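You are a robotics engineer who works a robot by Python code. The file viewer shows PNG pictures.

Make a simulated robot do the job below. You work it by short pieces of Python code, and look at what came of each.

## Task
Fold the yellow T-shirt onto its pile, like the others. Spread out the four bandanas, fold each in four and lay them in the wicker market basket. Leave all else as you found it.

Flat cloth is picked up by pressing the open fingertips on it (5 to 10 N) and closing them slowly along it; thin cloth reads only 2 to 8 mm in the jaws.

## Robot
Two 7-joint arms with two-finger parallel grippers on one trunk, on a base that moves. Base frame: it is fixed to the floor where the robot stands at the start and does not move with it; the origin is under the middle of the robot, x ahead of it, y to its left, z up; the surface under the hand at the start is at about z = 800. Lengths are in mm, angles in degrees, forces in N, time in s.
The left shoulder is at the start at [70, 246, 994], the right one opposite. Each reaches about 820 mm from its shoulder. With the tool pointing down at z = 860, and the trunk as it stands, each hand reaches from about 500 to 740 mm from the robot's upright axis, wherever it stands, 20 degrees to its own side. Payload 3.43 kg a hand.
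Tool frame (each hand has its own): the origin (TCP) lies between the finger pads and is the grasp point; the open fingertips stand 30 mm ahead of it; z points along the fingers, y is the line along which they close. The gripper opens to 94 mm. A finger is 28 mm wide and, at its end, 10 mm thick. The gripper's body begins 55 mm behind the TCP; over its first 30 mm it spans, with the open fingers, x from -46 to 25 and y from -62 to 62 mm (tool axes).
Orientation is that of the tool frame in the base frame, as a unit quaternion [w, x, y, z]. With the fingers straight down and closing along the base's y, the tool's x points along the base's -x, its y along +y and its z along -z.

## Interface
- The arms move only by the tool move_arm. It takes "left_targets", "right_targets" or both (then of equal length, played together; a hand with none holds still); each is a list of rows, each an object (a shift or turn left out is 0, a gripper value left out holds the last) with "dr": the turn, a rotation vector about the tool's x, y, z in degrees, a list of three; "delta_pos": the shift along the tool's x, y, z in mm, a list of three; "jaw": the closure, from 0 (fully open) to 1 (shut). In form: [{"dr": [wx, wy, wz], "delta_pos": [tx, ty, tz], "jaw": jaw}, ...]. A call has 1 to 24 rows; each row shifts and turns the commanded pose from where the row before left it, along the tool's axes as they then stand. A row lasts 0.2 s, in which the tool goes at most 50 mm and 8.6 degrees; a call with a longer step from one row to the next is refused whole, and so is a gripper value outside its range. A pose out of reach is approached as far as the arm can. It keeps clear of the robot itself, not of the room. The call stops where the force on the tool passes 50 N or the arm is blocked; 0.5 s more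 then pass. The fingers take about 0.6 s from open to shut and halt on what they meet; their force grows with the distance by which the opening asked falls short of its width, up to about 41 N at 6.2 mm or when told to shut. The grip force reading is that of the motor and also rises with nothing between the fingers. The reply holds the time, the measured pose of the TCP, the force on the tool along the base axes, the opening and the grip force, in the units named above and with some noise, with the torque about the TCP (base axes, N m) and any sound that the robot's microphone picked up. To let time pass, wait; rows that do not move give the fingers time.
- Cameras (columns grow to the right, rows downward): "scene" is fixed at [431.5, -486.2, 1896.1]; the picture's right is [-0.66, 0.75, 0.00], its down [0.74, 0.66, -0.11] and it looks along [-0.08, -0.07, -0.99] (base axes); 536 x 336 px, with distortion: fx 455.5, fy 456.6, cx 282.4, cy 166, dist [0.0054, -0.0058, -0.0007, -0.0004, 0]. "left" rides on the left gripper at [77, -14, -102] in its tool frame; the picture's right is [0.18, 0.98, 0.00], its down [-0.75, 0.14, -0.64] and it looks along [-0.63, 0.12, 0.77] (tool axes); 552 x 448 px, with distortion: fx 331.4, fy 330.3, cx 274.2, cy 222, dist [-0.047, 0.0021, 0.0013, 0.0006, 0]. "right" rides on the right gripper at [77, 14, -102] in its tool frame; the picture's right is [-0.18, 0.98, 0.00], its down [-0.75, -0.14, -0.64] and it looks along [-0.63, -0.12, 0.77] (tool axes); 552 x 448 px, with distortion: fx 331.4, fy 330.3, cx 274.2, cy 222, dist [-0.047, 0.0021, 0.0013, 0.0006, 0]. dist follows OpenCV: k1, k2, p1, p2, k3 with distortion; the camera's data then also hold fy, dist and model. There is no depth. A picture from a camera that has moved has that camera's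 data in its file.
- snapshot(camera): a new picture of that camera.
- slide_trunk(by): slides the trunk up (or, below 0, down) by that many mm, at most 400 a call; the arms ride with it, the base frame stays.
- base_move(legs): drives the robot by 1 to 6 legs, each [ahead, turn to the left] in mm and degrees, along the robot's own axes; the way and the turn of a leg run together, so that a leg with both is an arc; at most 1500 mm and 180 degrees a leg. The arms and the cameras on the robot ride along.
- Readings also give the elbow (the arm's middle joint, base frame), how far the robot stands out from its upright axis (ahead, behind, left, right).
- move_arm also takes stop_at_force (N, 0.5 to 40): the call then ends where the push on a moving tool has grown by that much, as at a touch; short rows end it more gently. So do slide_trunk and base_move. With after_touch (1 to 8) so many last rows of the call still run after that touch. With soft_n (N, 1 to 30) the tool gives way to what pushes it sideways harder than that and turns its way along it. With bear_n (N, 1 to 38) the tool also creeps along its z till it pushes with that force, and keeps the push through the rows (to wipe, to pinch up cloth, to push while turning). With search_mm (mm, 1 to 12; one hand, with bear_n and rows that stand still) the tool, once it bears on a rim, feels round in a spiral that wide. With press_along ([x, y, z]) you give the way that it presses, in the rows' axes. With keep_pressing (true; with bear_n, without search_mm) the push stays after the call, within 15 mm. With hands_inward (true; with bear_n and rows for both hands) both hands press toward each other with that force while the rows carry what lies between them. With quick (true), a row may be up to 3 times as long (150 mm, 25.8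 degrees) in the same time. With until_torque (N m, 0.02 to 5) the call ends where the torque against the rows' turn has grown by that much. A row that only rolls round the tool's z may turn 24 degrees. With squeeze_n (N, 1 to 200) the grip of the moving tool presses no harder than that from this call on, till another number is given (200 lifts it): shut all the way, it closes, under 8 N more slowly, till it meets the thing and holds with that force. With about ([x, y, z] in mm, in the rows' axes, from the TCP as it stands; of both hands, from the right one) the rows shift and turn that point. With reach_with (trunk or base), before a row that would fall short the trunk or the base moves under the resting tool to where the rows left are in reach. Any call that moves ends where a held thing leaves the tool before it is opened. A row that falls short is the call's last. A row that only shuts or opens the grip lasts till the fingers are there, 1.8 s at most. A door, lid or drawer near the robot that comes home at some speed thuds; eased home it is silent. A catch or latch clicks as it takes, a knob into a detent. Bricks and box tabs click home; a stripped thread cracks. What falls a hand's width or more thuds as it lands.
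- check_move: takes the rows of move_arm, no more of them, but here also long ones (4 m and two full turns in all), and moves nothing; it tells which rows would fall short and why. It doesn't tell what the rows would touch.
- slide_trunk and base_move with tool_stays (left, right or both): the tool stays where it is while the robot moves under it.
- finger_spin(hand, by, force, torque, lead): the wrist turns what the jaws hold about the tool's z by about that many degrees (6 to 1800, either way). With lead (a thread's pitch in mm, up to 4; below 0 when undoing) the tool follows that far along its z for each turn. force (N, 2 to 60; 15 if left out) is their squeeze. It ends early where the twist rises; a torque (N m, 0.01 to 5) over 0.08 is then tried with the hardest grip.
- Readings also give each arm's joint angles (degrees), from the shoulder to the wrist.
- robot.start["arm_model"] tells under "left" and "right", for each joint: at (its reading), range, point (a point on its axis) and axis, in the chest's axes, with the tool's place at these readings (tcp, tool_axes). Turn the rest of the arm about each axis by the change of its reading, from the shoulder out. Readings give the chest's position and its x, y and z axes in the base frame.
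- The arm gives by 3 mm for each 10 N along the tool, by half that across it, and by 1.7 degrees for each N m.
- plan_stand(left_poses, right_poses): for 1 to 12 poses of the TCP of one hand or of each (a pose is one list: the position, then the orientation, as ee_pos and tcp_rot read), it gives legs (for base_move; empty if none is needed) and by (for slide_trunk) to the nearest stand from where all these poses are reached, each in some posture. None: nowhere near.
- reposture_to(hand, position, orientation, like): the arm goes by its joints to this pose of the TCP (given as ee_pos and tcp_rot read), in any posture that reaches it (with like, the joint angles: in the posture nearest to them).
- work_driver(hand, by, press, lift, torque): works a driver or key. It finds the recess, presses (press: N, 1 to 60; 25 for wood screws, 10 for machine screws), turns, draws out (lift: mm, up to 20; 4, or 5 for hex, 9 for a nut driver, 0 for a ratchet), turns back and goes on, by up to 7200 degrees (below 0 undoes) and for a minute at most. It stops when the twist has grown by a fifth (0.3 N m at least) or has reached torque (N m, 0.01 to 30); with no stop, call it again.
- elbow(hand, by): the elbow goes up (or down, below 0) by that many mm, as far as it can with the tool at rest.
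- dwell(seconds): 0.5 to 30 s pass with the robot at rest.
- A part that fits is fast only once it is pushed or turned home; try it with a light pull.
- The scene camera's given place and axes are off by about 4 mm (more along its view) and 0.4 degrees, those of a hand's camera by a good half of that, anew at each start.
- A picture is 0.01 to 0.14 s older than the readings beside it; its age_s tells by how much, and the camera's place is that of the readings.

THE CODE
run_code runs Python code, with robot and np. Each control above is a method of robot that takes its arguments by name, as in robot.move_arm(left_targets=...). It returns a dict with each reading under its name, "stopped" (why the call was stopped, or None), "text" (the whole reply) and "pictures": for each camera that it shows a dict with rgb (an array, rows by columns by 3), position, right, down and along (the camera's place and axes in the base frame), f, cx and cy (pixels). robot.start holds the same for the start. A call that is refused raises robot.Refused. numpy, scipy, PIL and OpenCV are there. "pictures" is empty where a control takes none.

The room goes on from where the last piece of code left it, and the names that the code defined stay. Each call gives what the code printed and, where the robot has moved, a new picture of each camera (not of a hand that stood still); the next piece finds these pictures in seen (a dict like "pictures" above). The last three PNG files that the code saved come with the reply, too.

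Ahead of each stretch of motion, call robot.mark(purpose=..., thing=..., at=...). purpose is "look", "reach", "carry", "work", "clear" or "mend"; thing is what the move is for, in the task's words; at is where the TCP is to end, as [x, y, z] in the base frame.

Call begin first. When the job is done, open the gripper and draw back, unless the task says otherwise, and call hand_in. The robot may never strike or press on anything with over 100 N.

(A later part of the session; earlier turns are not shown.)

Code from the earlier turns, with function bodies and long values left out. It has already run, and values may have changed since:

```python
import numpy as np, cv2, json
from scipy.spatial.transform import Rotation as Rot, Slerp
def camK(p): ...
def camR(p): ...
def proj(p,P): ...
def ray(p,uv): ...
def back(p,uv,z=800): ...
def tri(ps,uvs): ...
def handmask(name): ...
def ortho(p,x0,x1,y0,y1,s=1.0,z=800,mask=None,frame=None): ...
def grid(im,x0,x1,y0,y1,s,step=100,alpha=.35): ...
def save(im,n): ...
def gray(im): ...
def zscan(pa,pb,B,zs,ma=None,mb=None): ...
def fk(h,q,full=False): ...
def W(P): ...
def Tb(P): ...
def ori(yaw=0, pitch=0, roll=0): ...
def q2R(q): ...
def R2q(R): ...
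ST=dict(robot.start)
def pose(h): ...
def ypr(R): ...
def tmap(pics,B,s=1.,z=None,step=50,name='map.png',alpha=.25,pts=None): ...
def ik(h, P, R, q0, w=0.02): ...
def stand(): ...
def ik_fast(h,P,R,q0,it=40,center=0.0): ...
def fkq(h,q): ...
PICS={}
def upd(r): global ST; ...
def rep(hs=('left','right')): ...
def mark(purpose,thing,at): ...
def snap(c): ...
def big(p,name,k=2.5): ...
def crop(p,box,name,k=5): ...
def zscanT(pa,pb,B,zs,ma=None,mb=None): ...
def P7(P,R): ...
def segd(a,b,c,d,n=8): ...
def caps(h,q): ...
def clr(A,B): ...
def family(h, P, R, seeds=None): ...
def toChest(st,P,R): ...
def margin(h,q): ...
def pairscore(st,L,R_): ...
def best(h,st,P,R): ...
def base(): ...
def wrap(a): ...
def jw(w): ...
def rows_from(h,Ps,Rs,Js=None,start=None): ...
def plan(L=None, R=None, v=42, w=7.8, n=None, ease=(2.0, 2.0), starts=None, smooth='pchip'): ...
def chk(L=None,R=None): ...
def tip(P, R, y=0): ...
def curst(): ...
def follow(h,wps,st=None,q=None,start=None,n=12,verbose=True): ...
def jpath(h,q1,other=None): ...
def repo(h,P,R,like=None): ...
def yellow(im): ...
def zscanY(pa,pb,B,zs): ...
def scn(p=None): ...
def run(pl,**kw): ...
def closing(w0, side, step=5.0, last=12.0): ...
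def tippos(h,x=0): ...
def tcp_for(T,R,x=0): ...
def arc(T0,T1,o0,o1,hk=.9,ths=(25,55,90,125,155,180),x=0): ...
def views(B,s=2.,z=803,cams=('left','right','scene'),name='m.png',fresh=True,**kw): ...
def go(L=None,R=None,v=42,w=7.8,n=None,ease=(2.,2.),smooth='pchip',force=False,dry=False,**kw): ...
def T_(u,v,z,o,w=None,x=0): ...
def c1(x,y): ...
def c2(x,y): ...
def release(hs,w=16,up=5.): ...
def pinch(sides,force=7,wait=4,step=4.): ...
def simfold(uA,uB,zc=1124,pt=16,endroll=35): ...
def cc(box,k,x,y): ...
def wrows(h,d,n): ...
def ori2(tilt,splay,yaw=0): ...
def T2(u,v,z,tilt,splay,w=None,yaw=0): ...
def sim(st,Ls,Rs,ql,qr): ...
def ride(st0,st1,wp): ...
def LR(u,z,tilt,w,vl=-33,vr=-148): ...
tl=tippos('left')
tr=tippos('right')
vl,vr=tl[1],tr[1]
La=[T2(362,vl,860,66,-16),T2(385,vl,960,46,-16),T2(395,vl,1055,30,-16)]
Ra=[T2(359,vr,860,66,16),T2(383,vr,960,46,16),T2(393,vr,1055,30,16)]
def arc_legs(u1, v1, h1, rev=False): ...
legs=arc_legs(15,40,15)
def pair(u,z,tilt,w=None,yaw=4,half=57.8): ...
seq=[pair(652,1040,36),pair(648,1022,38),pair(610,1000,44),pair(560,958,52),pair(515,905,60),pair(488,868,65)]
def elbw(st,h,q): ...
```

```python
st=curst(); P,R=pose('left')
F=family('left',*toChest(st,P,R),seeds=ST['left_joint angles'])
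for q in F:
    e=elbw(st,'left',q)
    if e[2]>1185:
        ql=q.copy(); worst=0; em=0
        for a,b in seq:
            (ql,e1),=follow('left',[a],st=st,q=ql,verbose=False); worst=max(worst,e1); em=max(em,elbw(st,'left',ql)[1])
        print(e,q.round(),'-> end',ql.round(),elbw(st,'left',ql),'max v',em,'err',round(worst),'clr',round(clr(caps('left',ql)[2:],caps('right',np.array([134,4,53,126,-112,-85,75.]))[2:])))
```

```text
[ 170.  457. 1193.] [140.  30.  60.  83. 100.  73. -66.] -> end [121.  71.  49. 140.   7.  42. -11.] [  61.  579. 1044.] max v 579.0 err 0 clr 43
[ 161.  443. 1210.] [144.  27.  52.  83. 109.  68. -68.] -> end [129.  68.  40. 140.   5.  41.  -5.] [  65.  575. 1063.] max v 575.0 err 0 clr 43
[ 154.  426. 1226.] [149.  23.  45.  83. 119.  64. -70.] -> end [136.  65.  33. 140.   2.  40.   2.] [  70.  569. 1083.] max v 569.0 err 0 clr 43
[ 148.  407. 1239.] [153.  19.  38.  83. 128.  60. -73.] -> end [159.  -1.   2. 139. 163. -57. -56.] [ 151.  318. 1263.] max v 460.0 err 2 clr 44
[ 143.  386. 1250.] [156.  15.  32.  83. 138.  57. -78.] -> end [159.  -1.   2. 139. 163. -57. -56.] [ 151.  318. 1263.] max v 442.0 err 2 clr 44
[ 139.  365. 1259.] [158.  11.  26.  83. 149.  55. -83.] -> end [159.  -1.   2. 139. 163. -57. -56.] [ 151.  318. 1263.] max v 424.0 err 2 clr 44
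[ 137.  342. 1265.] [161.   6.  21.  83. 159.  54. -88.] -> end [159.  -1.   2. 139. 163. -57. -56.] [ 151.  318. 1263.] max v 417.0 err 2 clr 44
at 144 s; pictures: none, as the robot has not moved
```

```python
s1=[pair(652,1042,36),pair(646,1010,40)]
r=go([a for a,b in s1],[b for a,b in s1],v=22); rep()
```

```text
left [ 622.4  319.5 1032.1] [ 83.7 -12.2 -41.1] F [-0.1 -0.9 -0.7] w 8.5 g 41.0 q [123  36  71  81  93  62 -79] elb [ 194.  491. 1129.]
right [ 631.7  187.2 1032.3] [104.5  12.4 -41.1] F [-1.3 -0.  -0.8] w 7.4 g 18.6 q [129  17  67  81 -66 -68  -1] elb [ 383. -181. 1170.]
chest [  16.8   37.6 1001.2] head 14.4 t 146.5
at 147 s; pictures: scene, right, left
```

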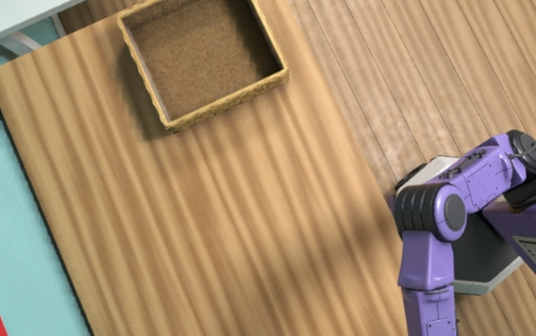

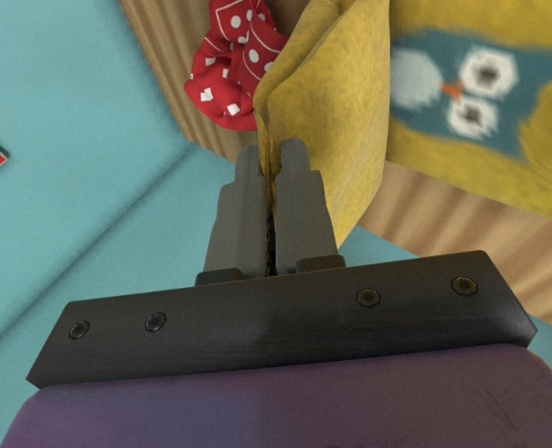

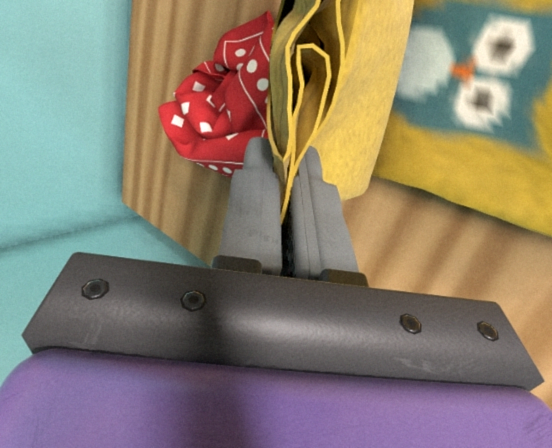

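```python
r=upd(robot.base_move(legs=[[-85,1.4]])); rep(); print(tippos('left'),tippos('right'))
s2=[pair(530,955,52),pair(502,905,60),pair(489,872,65)]
La,Ra=[a for a,b in s2],[b for a,b in s2]
q=follow('left',La)[-1][0]; print(elbw(curst(),'left',q))
r=go(La,Ra,v=22); rep()
```

```text
left [ 534.   310.3 1032.6] [ 85.1 -12.2 -41. ] F [-1.  -0.7 -0.8] w 8.5 g 40.5 q [123  36  71  81  93  62 -79] elb [ 102.  472. 1129.]
right [ 546.3  179.1 1032.3] [106.1  12.3 -41.3] F [-1.2 -0.3 -0.6] w 7.4 g 18.1 q [129  17  67  81 -66 -67  -1] elb [ 307. -195. 1170.]
chest [ -64.8   14.5 1001.2] head 15.8 t 148.6
[ 553.19055256  303.8308955  1010.47763128] [ 564.01432172  189.19400328 1010.26234444]
left [502.72207034 310.25992218 972.75435382] [121  49  66 103  74  42 -58] err 0.0 elbow [257. 446.  99.]
left [472.47777583 308.14503508 919.41892544] [114  57  64 116  43  35 -33] err 0.3 elbow [240. 474.  63.]
left [458.31894821 307.15495341 884.18740241] [104  61  68 120  20  34 -20] err 0.1 elbow [233. 486.  29.]
[  27.  545. 1030.]
left [457.6 306.6 886.7] [ 79.2  -6.9 -66.5] F [-1.2 -0.6  4.3] w 8.5 g 40.9 q [105  61  67 120  19  34 -19] elb [  26.  545. 1032.]
right [466.6 175.9 887. ] [108.7   6.7 -66.8] F [-0.9  0.1  5.9] w 7.8 g 20.0 q [ 128    8   50  113 -120  -75   63] elb [ 306. -156. 1165.]
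chest [ -65.8   14.2 1001.3] head 15.8 t 151.3
at 151 s; pictures: scene, right, left
```

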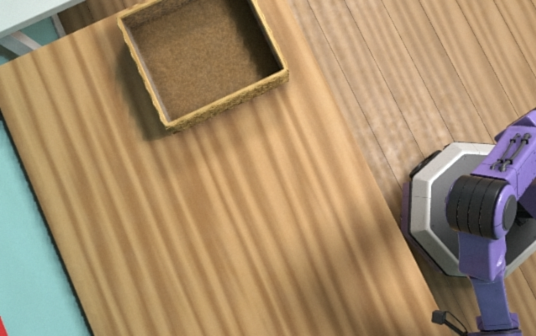

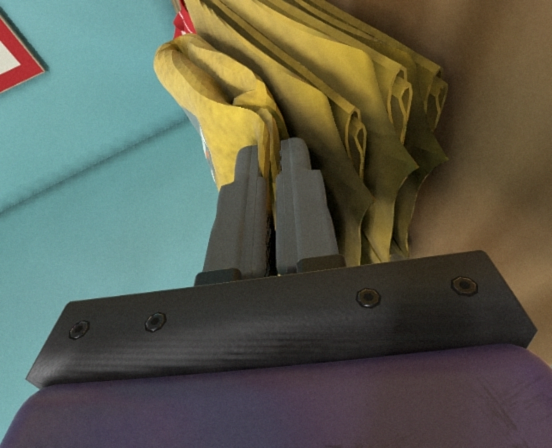

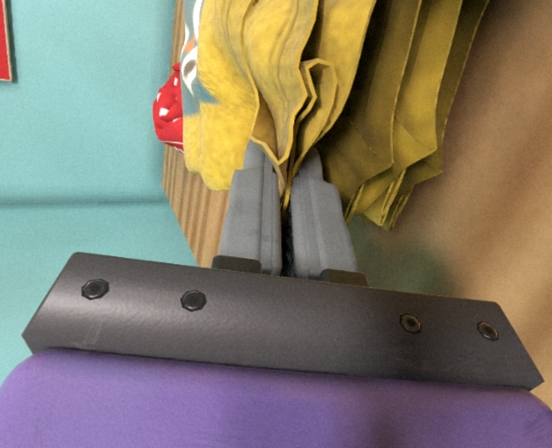

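```python
def overlay(p,polys,k=2.5,box=None):
    im=cv2.resize(p['rgb'],None,fx=k,fy=k,interpolation=cv2.INTER_CUBIC)
    for pts,col in polys:
        pts=np.array(pts,float); dense=np.vstack([np.linspace(a,b,12) for a,b in zip(pts,np.roll(pts,-1,0))])
        uv=proj(p,W(dense)); uv=uv[uv[:,0]>-5000]
        cv2.polylines(im,[((uv+.5)*k).astype(np.int32)],True,col,1)
    return im if box is None else im[int(box[1]*k):int(box[3]*k),int(box[0]*k):int(box[2]*k)]
def pile(z): return [(668,167,z),(660,338,z),(455,325,z),(465,149,z)]
save(overlay(snap('right'),[(pile(855),(255,0,255)),(pile(885),(0,0,255))],3,(100,0,480,290)),'a.png')
save(overlay(snap('left'),[(pile(855),(255,0,255)),(pile(885),(0,0,255))],3,(120,0,500,290)),'b.png')
```

```text
at 152 s; pictures: a.png, b.png
```

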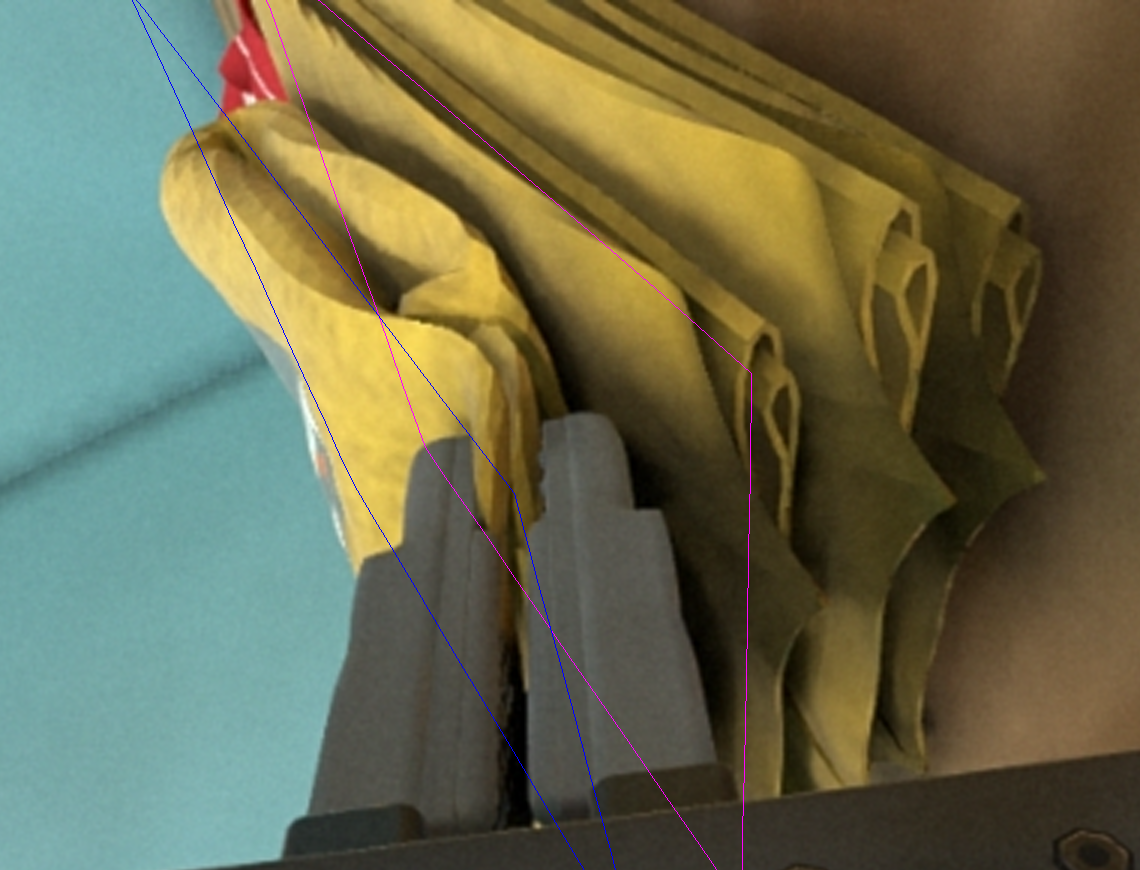

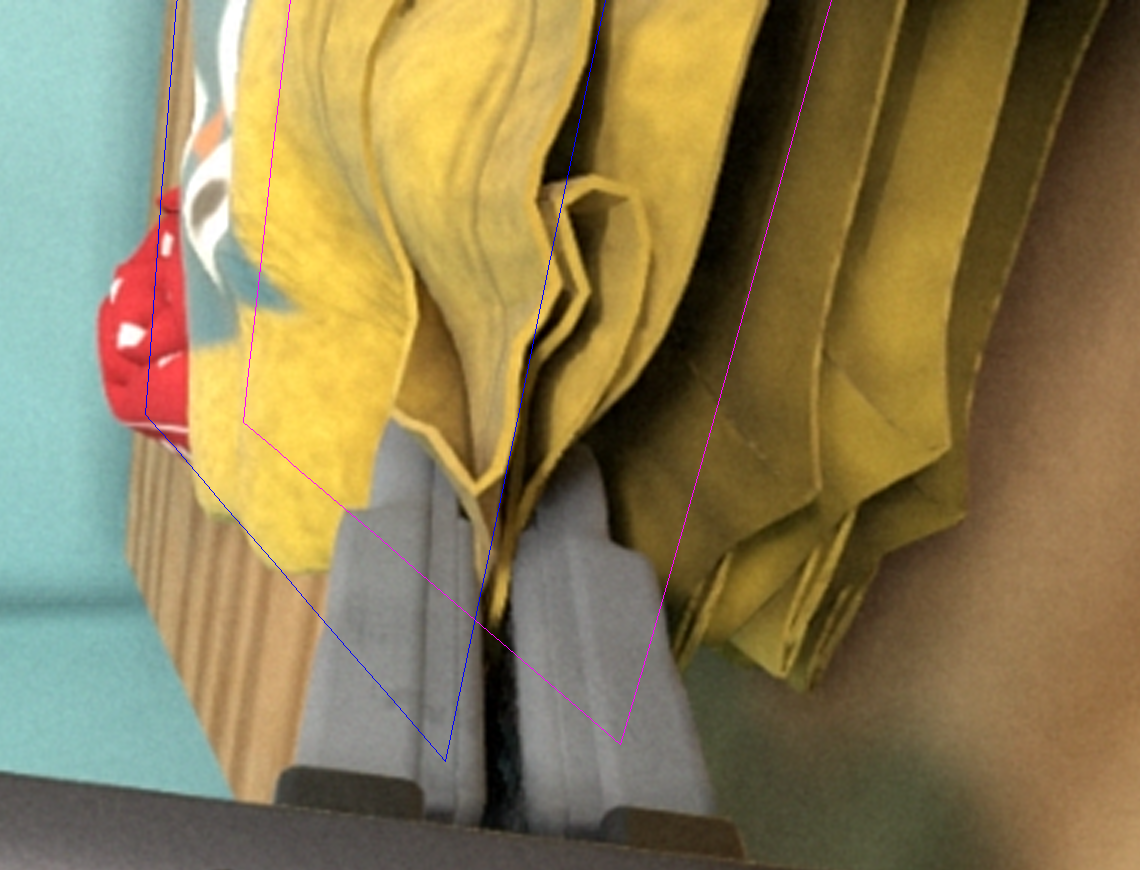

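```python
def atu(p,uv,u):
    d=Tb(ray(p,[uv])[0]); o=Tb(p['position']); return o+d*(u-o[0])/d[0]
for u in (650,665,680):
    print(u,'far right',atu(PICS['right'],(176.7,41.7),u).round(),'far left',atu(PICS['left'],(188,170),u).round())
print('pile far corner',atu(PICS['right'],(187,0),665).round(), 'mid left bulge',Tb(back(PICS['left'],[(120+300/3,572/3)],872)).round())
print('beak',tri([PICS['left'],PICS['right']],[(120+212/3,135/3),(100+320/3,462/3)]), Tb(tri([PICS['left'],PICS['right']],[(120+212/3,135/3),(100+320/3,462/3)])[0]).round())
print(Tb(PICS['right']['position']).round(),Tb(PICS['left']['position']).round())
```

```text
650 far right [650. 197. 877.] far left [650. 365. 867.]
665 far right [665. 205. 875.] far left [665. 370. 862.]
680 far right [680. 212. 874.] far left [680. 376. 858.]
pile far corner [665. 180. 857.] mid left bulge [[550. 340. 872.]]
beak (array([645.36634456,   4.27842136, 892.97319517]), [np.float64(2.880031300226248), np.float64(2.8800313002261393)]) [592. 257. 893.]
[398.  68. 905.] [358. 253. 948.]
at 152 s; pictures: none, as the robot has not moved
```

```python
def pair2(u,v,z,tilt,yaw,w=None,half=57.8):
    d=np.array([-np.sin(np.radians(yaw)),np.cos(np.radians(yaw))])*half
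    return T2(u+d[0],v+d[1],z,tilt,-16,w,yaw),T2(u-d[0],v-d[1],z,tilt,16,w,yaw)
s3=[pair2(510,240,925,58,0),pair2(552,232,985,48,-5),pair2(540,232,975,50,-5),pair2(503,238,915,59,-4),pair2(488,241,875,65,-4)]
La,Ra=[a for a,b in s3],[b for a,b in s3]
q=follow('left',La,verbose=False)[-1][0]; print(elbw(curst(),'left',q))
r=go(La,Ra,v=22); rep()
save(overlay(snap('right'),[(pile(855),(255,0,255)),(pile(885),(0,0,255))],3,(100,0,480,290)),'a.png')
save(overlay(snap('left'),[(pile(855),(255,0,255)),(pile(885),(0,0,255))],3,(120,0,500,290)),'b.png')
```

```text
[  26.  544. 1036.]
left [466.5 308.9 887.1] [ 71.6  -6.5 -65.5] F [ 0.2 -1.9  2.4] w 8.5 g 40.9 q [108  60  63 115  37  21 -32] elb [  28.  544. 1041.]
right [457.5 176.9 887.3] [100.6   6.6 -65.3] F [-1.1 -0.5  6.4] w 7.8 g 19.7 q [ 132    0   49  110 -106  -78   68] elb [ 283. -120. 1182.]
chest [ -65.7   14.3 1001.3] head 15.8 t 155.9
at 157 s; pictures: scene, right, left, a.png, b.png
```

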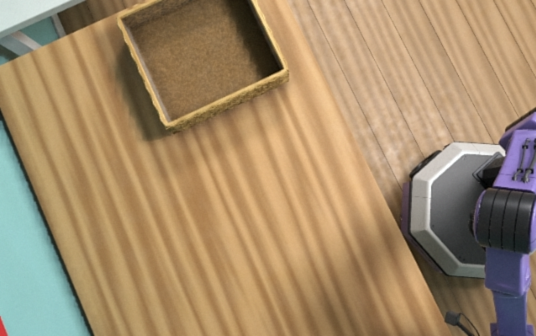

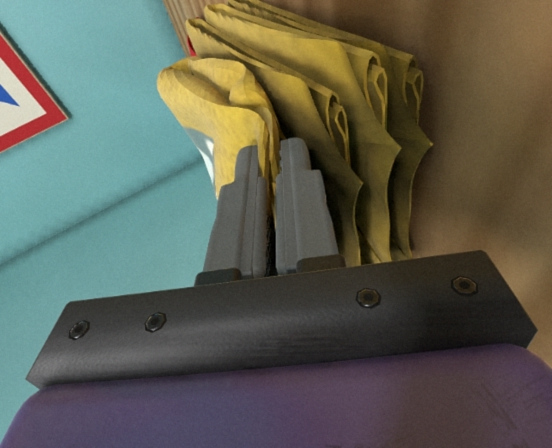

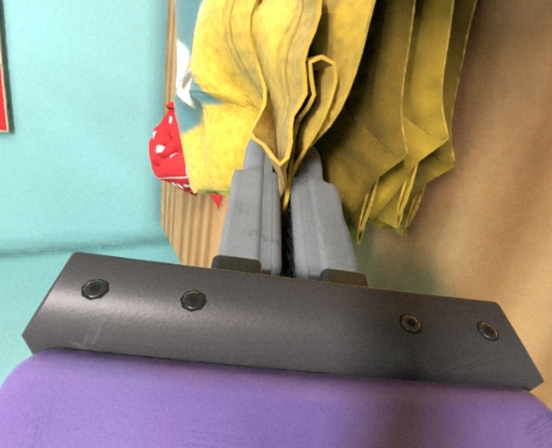

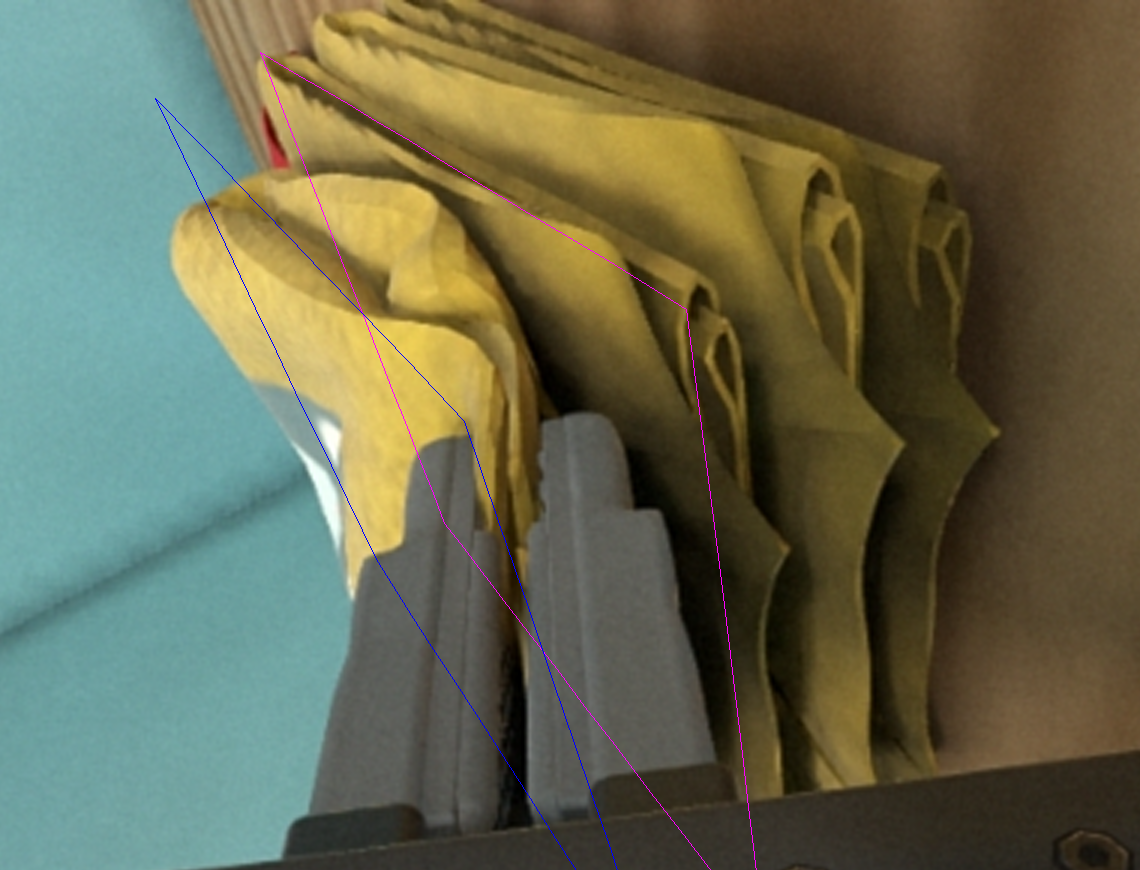

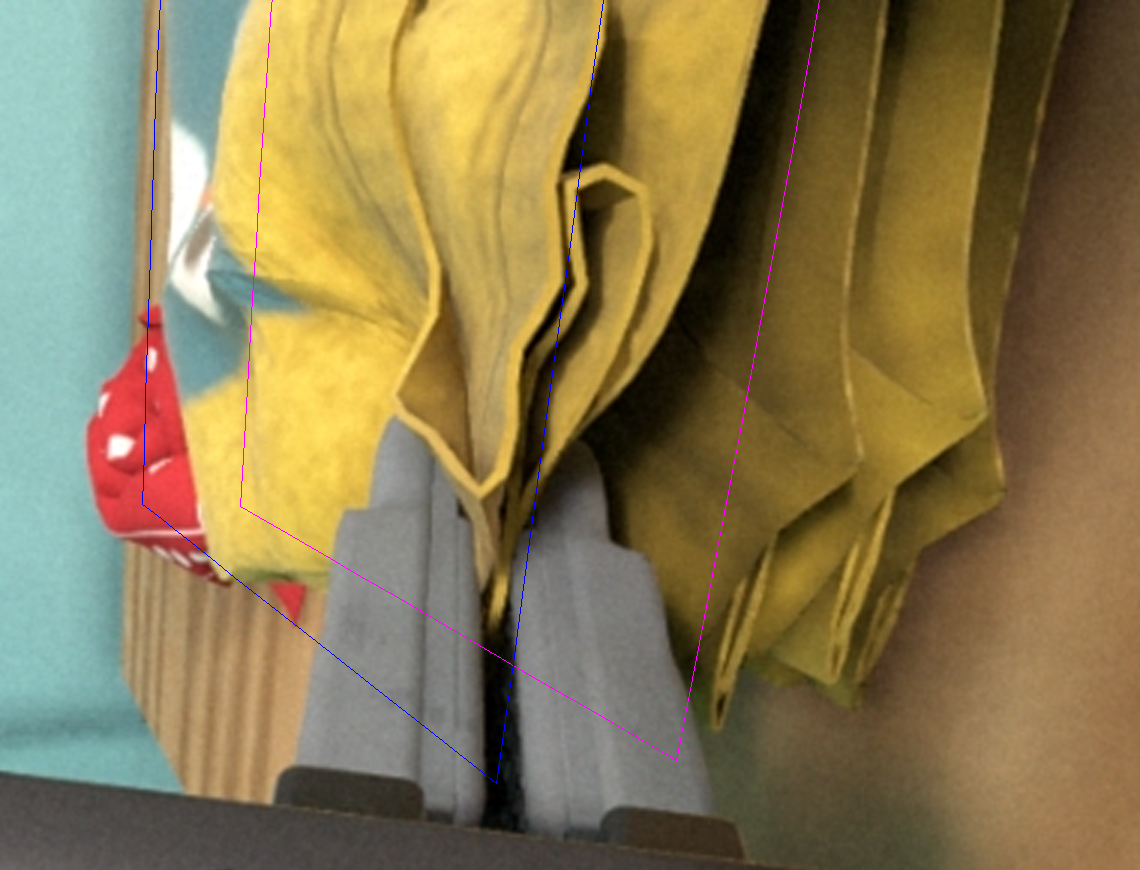

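```python
for u in (600,620,640,660):
    print(u,'far right',atu(PICS['right'],(100+215/3,205/3),u).round(),'far left',atu(PICS['left'],(120+222/3,580/3),u).round())
crop(PICS['left'],(160,0,280,130),'a.png',8); crop(PICS['right'],(150,50,280,210),'b.png',7)
```

```text
600 far right [600. 171. 888.] far left [600. 344. 877.]
620 far right [620. 179. 887.] far left [620. 350. 871.]
640 far right [640. 187. 885.] far left [640. 356. 865.]
660 far right [660. 195. 883.] far left [660. 362. 859.]
at 157 s; pictures: a.png, b.png
```

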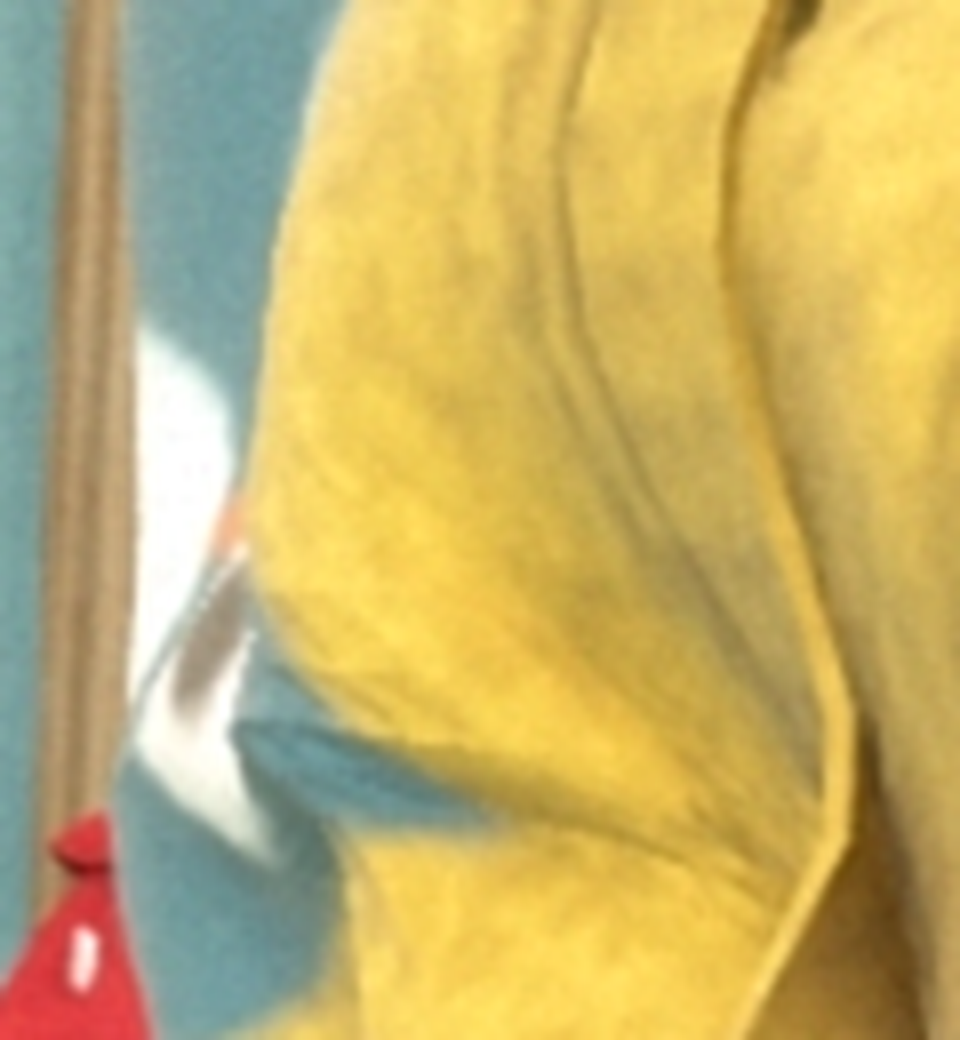

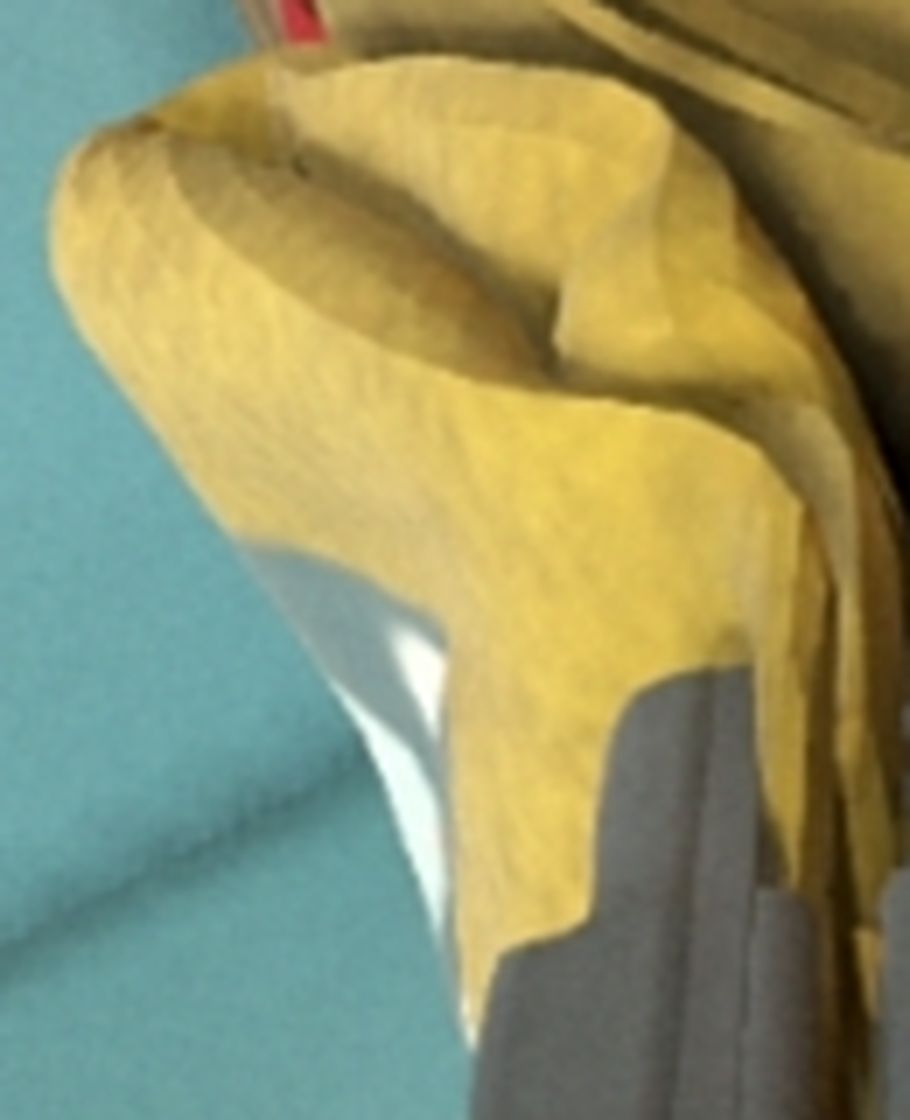

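```python
s4=[pair2(535,241,935,56,-3),pair2(600,241,1010,44,-2),pair2(652,241,1048,38,-2)]
s5=[pair2(654,241,1008,40,-2),pair2(590,241,952,50,-2),pair2(530,242,903,59,-2),pair2(489,243,878,65,-2)]
mark('mend','folded yellow T-shirt on its pile',s5[-1][0][0])
go([a for a,b in s4+s5],[b for a,b in s4+s5],v=40,dry=True)
r=go([a for a,b in s4],[b for a,b in s4],v=25); rep()
save(overlay(snap('right'),[(pile(855),(255,0,255))],2.5,(100,0,552,290)),'a.png')
save(overlay(snap('left'),[(pile(855),(255,0,255))],2.5,(100,0,552,290)),'b.png')
```

```text
16 rows: left hand would fall short: row 8 (row 8: the arm is stretched; short by 5.0 mm and 1.0 degrees; another posture of the arm reaches the last pose; with reach_with the robot looks for a place from which the rows are in reach)
Traceback (most recent call last):
  File "code83", line 6, in <module>
    r=go([a for a,b in s4],[b for a,b in s4],v=25); rep()
  File "code26", line 8, in go
    if 'every row is in reach' not in t and not force: raise RuntimeError(f'{N} rows: '+t)
                                                       ^^^^^^^^^^^^^^^^^^^^^^^^^^^^^^^^^^^
RuntimeError: 13 rows: left hand would fall short: row 13 (row 13: the arm is stretched; short by 8.0 mm and 1.0 degrees; the last pose is in reach with the trunk moved by 50.0 mm; with reach_with the robot looks for a place from which the rows are in reach)
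at 157 s; pictures: scene
```

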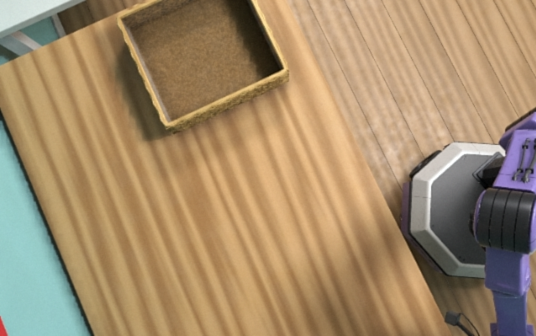

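```python
s4=[pair2(535,241,935,58,-3),pair2(600,241,1010,50,-2),pair2(645,241,1046,45,-2)]
s5=[pair2(648,241,1006,46,-2),pair2(588,241,951,53,-2),pair2(530,242,903,60,-2),pair2(489,243,878,65,-2)]
r=go([a for a,b in s4],[b for a,b in s4],v=25); rep()
save(overlay(snap('right'),[(pile(855),(255,0,255))],2.5,(100,0,552,290)),'a.png')
save(overlay(snap('left'),[(pile(855),(255,0,255))],2.5,(100,0,552,290)),'b.png')
```

```text
left [ 629.5  308.1 1062.8] [ 76.6 -11.  -45.9] F [-0.5 -1.3 -1.5] w 8.1 g 40.9 q [ 116   15   70   41  112   65 -111] elb [ 175.  387. 1118.]
right [ 624.3  175.5 1061.4] [ 99.1  11.4 -45.9] F [-1.4 -0.9 -0.7] w 7.4 g 18.9 q [125   8  64  60 -66 -68  -6] elb [ 309. -151. 1159.]
chest [ -64.3   14.4 1001.3] head 15.8 t 161.0
at 162 s; pictures: scene, right, left, a.png, b.png
```

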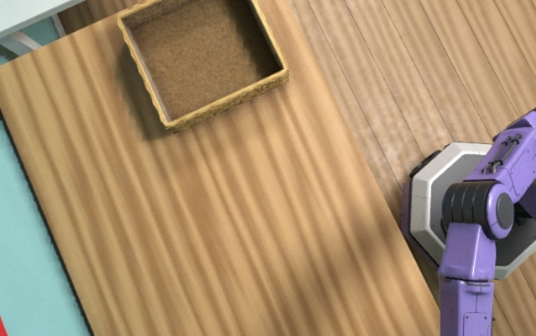

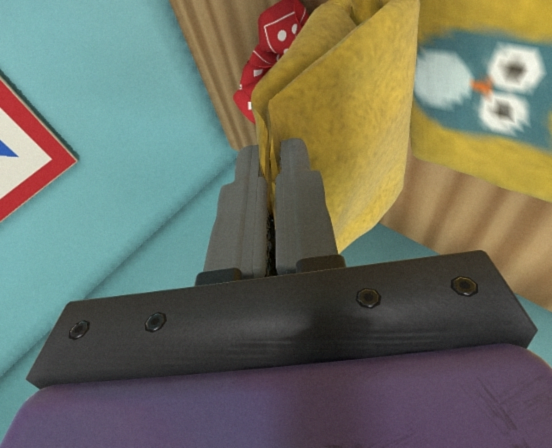

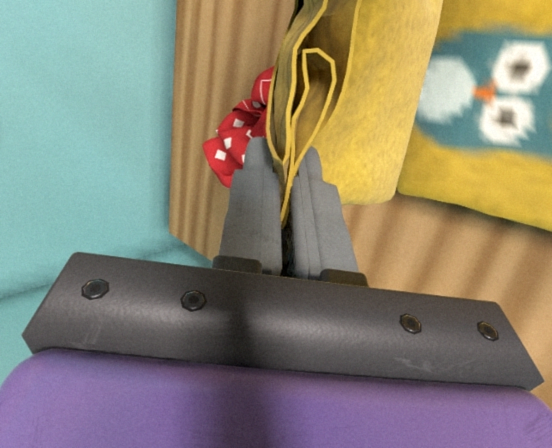

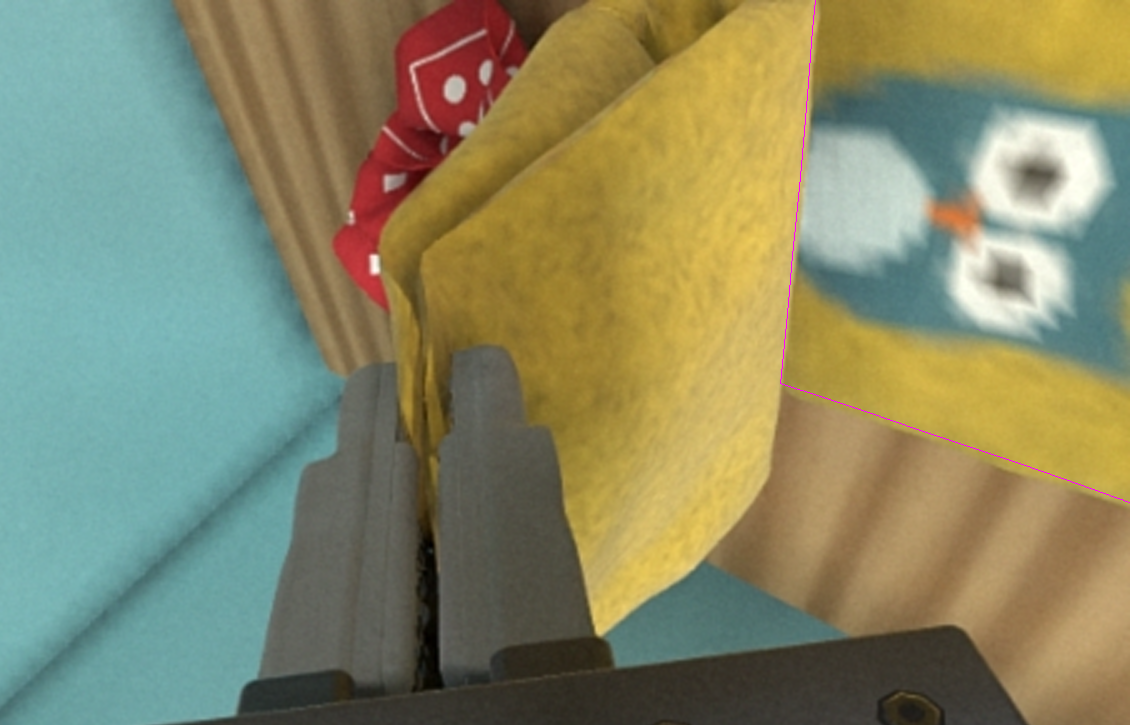

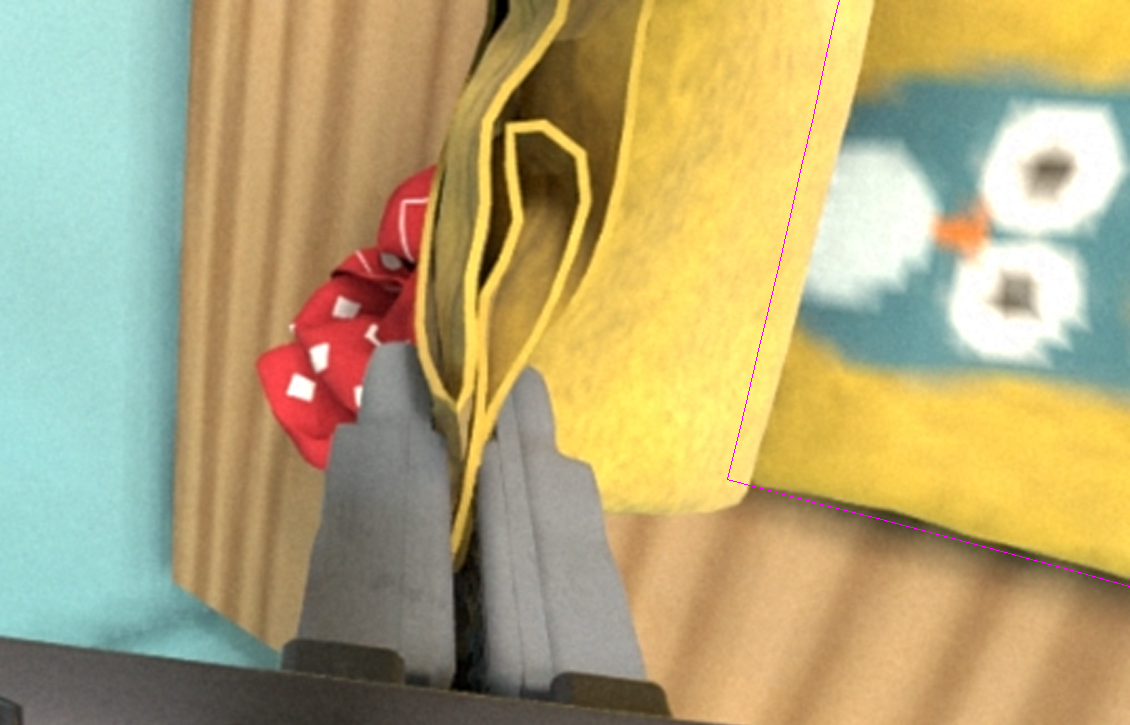

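```python
rep()
X,e=tri([snap('left'),snap('right')],[(398,198),(407,190)]); print('bottom left corner',Tb(X).round(),np.round(e,1))
s5=[pair2(660,241,1030,47,-2),pair2(660,241,1008,48,-2),pair2(590,241,951,54,-2),pair2(530,242,903,60,-2),pair2(489,243,878,65,-2)]
La,Ra=[a for a,b in s5],[b for a,b in s5]
ok=go(La,Ra,v=20,dry=True)
if ok:
    mark('carry','folded yellow T-shirt onto its pile',La[-1][0])
    r=go(La,Ra,v=20); rep()
    save(overlay(snap('right'),[(pile(855),(255,0,255)),(pile(885),(0,0,255))],3,(100,0,480,290)),'a.png')
    save(overlay(snap('left'),[(pile(855),(255,0,255)),(pile(885),(0,0,255))],3,(120,0,500,290)),'b.png')
```

```text
left [ 629.5  308.1 1062.8] [ 76.6 -11.  -45.9] F [-0.5 -1.3 -1.5] w 8.1 g 40.9 q [ 116   15   70   41  112   65 -111] elb [ 175.  387. 1118.]
right [ 624.3  175.5 1061.4] [ 99.1  11.4 -45.9] F [-1.4 -0.9 -0.7] w 7.4 g 18.9 q [125   8  64  60 -66 -68  -6] elb [ 309. -151. 1159.]
chest [ -64.3   14.4 1001.3] head 15.8 t 161.0
bottom left corner [635. 328. 909.] [0.9 0.9]
16 rows: every row is in reach
left [464.2 309.5 891.4] [ 73.4  -7.2 -65.6] F [ 0.2 -0.5 -1.6] w 8.1 g 41.0 q [112  60  60 117  32  22 -25] elb [  26.  543. 1050.]
right [460.3 176.7 891.5] [102.6   6.8 -65.6] F [-1.1 -1.9 -0.5] w 7.4 g 18.4 q [ 133    2   49  111 -109  -76   67] elb [ 284. -128. 1185.]
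chest [ -64.7   14.7 1002. ] head 15.8 t 168.7
at 169 s; pictures: scene, right, left, a.png, b.png
```

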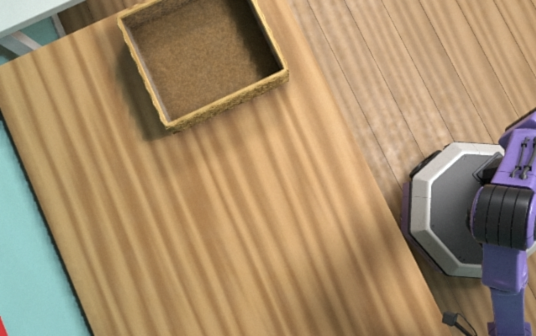

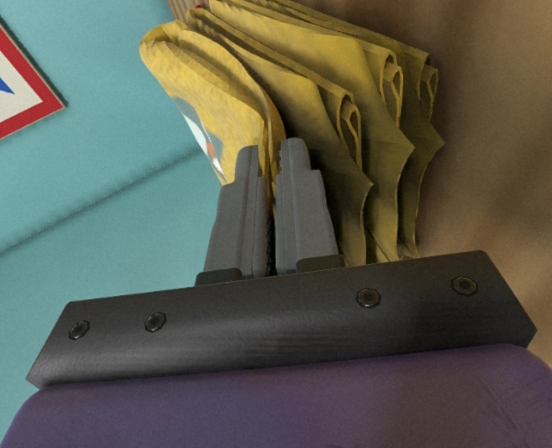

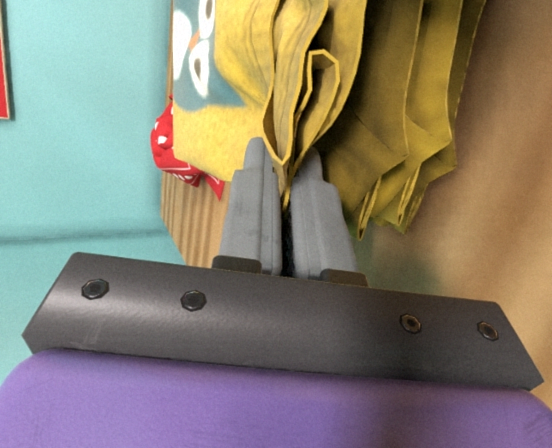

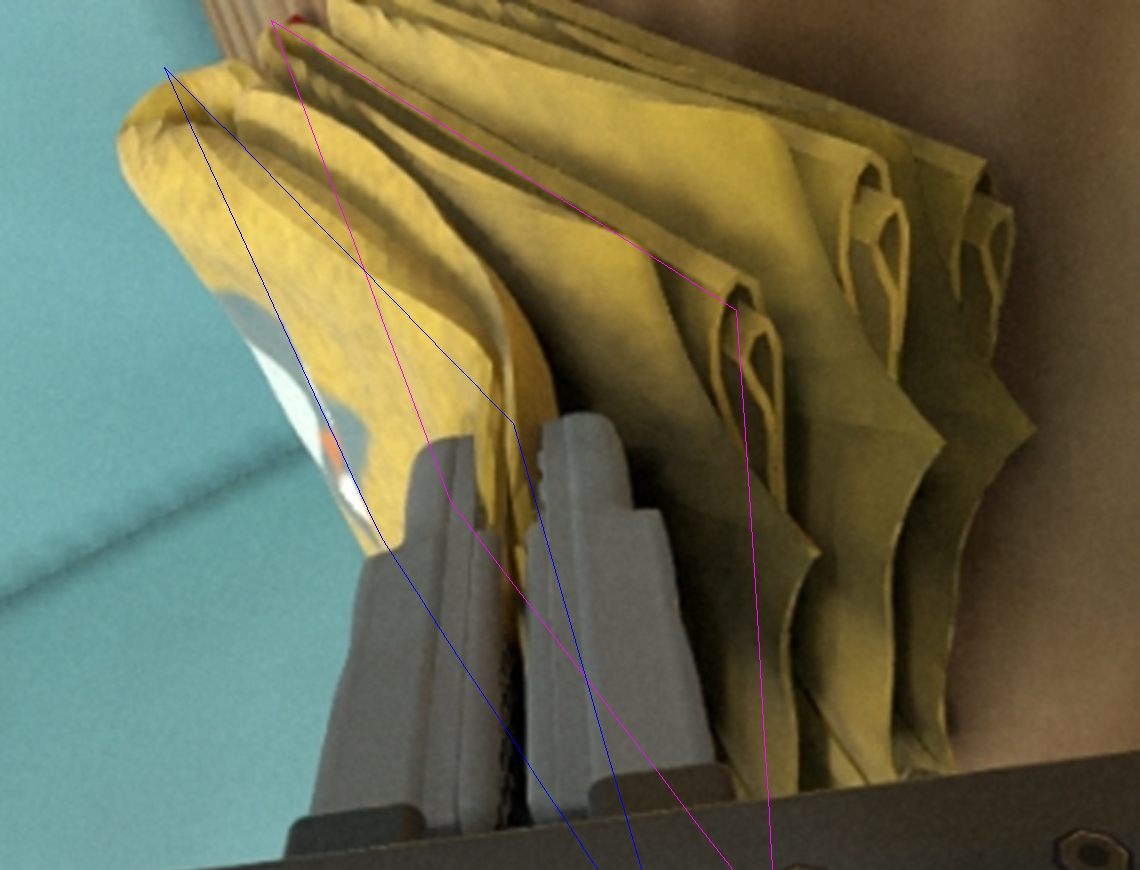

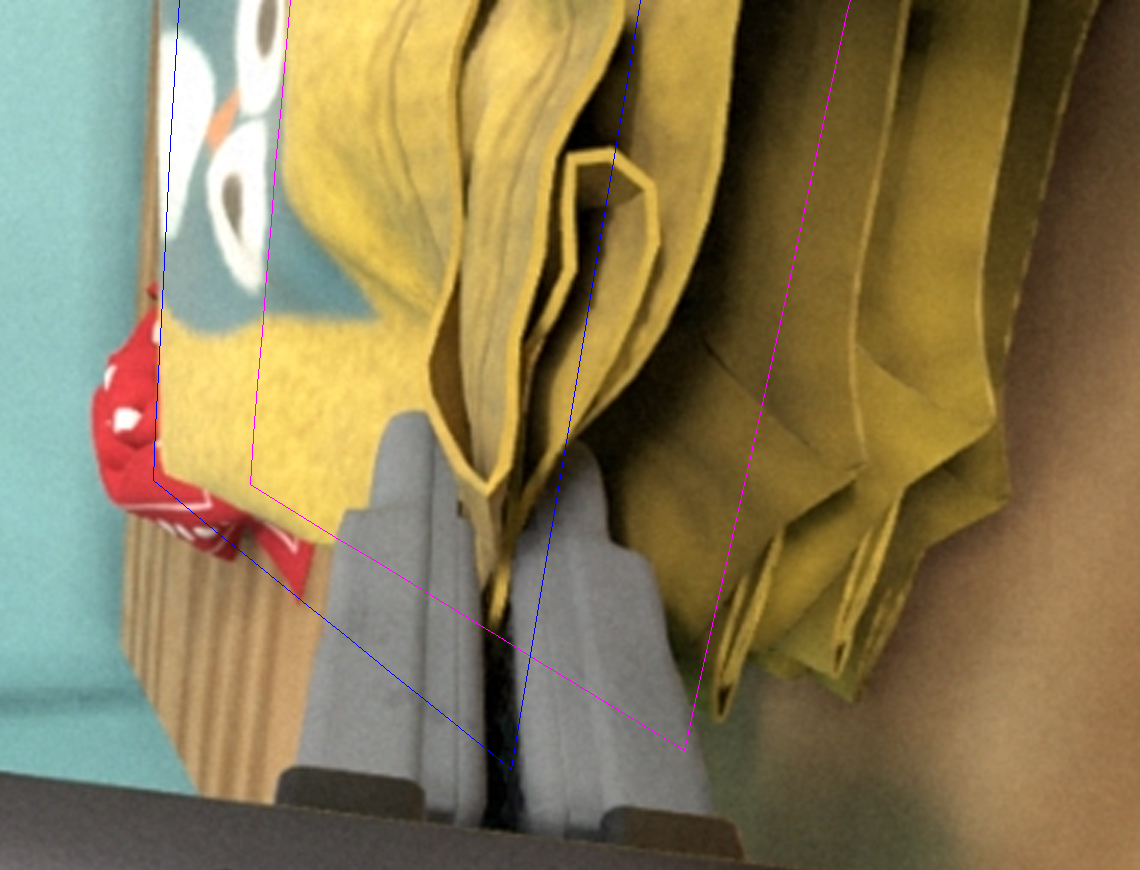

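```python
mark('clear','folded yellow T-shirt',[405,309,895])
r=run({h:[{'jaw':jw(18),'delta_pos':[0,-5,0]},{'jaw':jw(28),'delta_pos':[0,-5,0]},{}] for h in ('left','right')})
Pl,Rl=pose('left'); Pr,Rr=pose('right')
La=[(Pl+[-30,0,0],Rl),(Pl+[-62,0,2],Rl)]; Ra=[(Pr+[-30,0,0],Rr),(Pr+[-62,0,2],Rr)]
q=follow('left',La,verbose=False)[-1][0]; print(elbw(curst(),'left',q))
r=go(La,Ra,v=18); rep()
```

```text
[ -28.  557. 1042.]
left [406.3 309.  901.6] [ 73.3  -6.7 -66.1] F [-0.3 -1.2 -1.6] w 27.8 g 0.0 q [118  71  56 130  31  27 -29] elb [ -28.  557. 1042.]
right [402.9 176.7 902.3] [102.6   6.6 -65.6] F [-2.4 -1.9 -0.7] w 28.5 g 0.1 q [ 137   -1   54  118 -101  -84   73] elb [ 263. -120. 1202.]
chest [ -64.4   14.6 1001.4] head 15.8 t 171.6
at 172 s; pictures: scene, right, left
```

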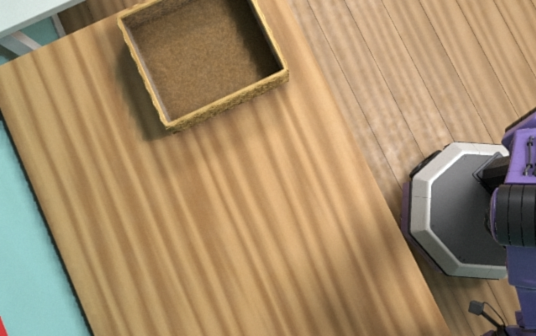

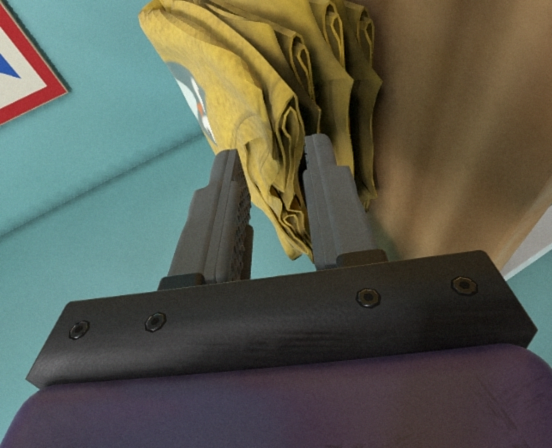

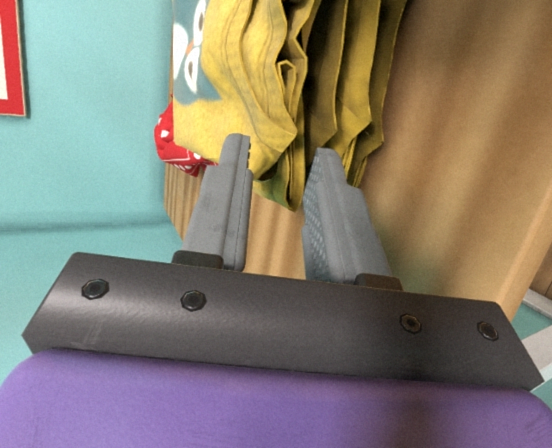

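```python
mark('reach','red bandana',[500,270,1080])
r=upd(robot.slide_trunk(by=125)); 
La=[T_(470,290,1040,(50,15,-25),40),T_(520,275,1060,(10,12,0),40)]
Ra=[T_(470,100,1040,(70,15,-30),40),T_(500,-60,1060,(15,20,0),40)]
q=follow('left',La)[-1][0]; follow('right',Ra); print(elbw(curst(),'left',q))
r=go(La,Ra); rep()
tmap([('left',snap('left'))],(400,740,100,400),3,z=880,name='a.png')
```

```text
left [ 455.76431366  292.75888864 1066.26278294] [ 137   35   49  101   97   58 -111] err 0.0 elbow [255. 394. 170.]
left [ 513.85740865  273.91689541 1089.34442802] [ 122   16   62   66   90   94 -171] err 2.7 elbow [319. 300. 141.]
right [ 453.60475915   98.81151199 1065.09548911] [137  21  58 108 -63 -79  53] err 0.0 elbow [ 272. -325.  194.]
right [ 490.08901731  -62.65563981 1088.19077862] [148  48  45 111 -47 -82  74] err 0.0 elbow [ 197. -447.  168.]
[ 161.  390. 1267.]
left [ 514.3  274.8 1089.4] [10.4 11.9 -0.4] F [-0.4  0.3 -0.8] w 40.0 g 0.0 q [ 124   14   58   65   96   91 -172] elb [ 159.  382. 1276.]
right [ 489.9  -62.6 1088.8] [15.1 20.1 -0.2] F [-0.4  0.2 -0.4] w 38.5 g 0.0 q [148  48  45 111 -48 -82  74] elb [ 248. -362. 1294.]
chest [ -64.3   14.6 1126.6] head 15.8 t 177.4
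at 177 s; pictures: scene, right, left, a.png
```

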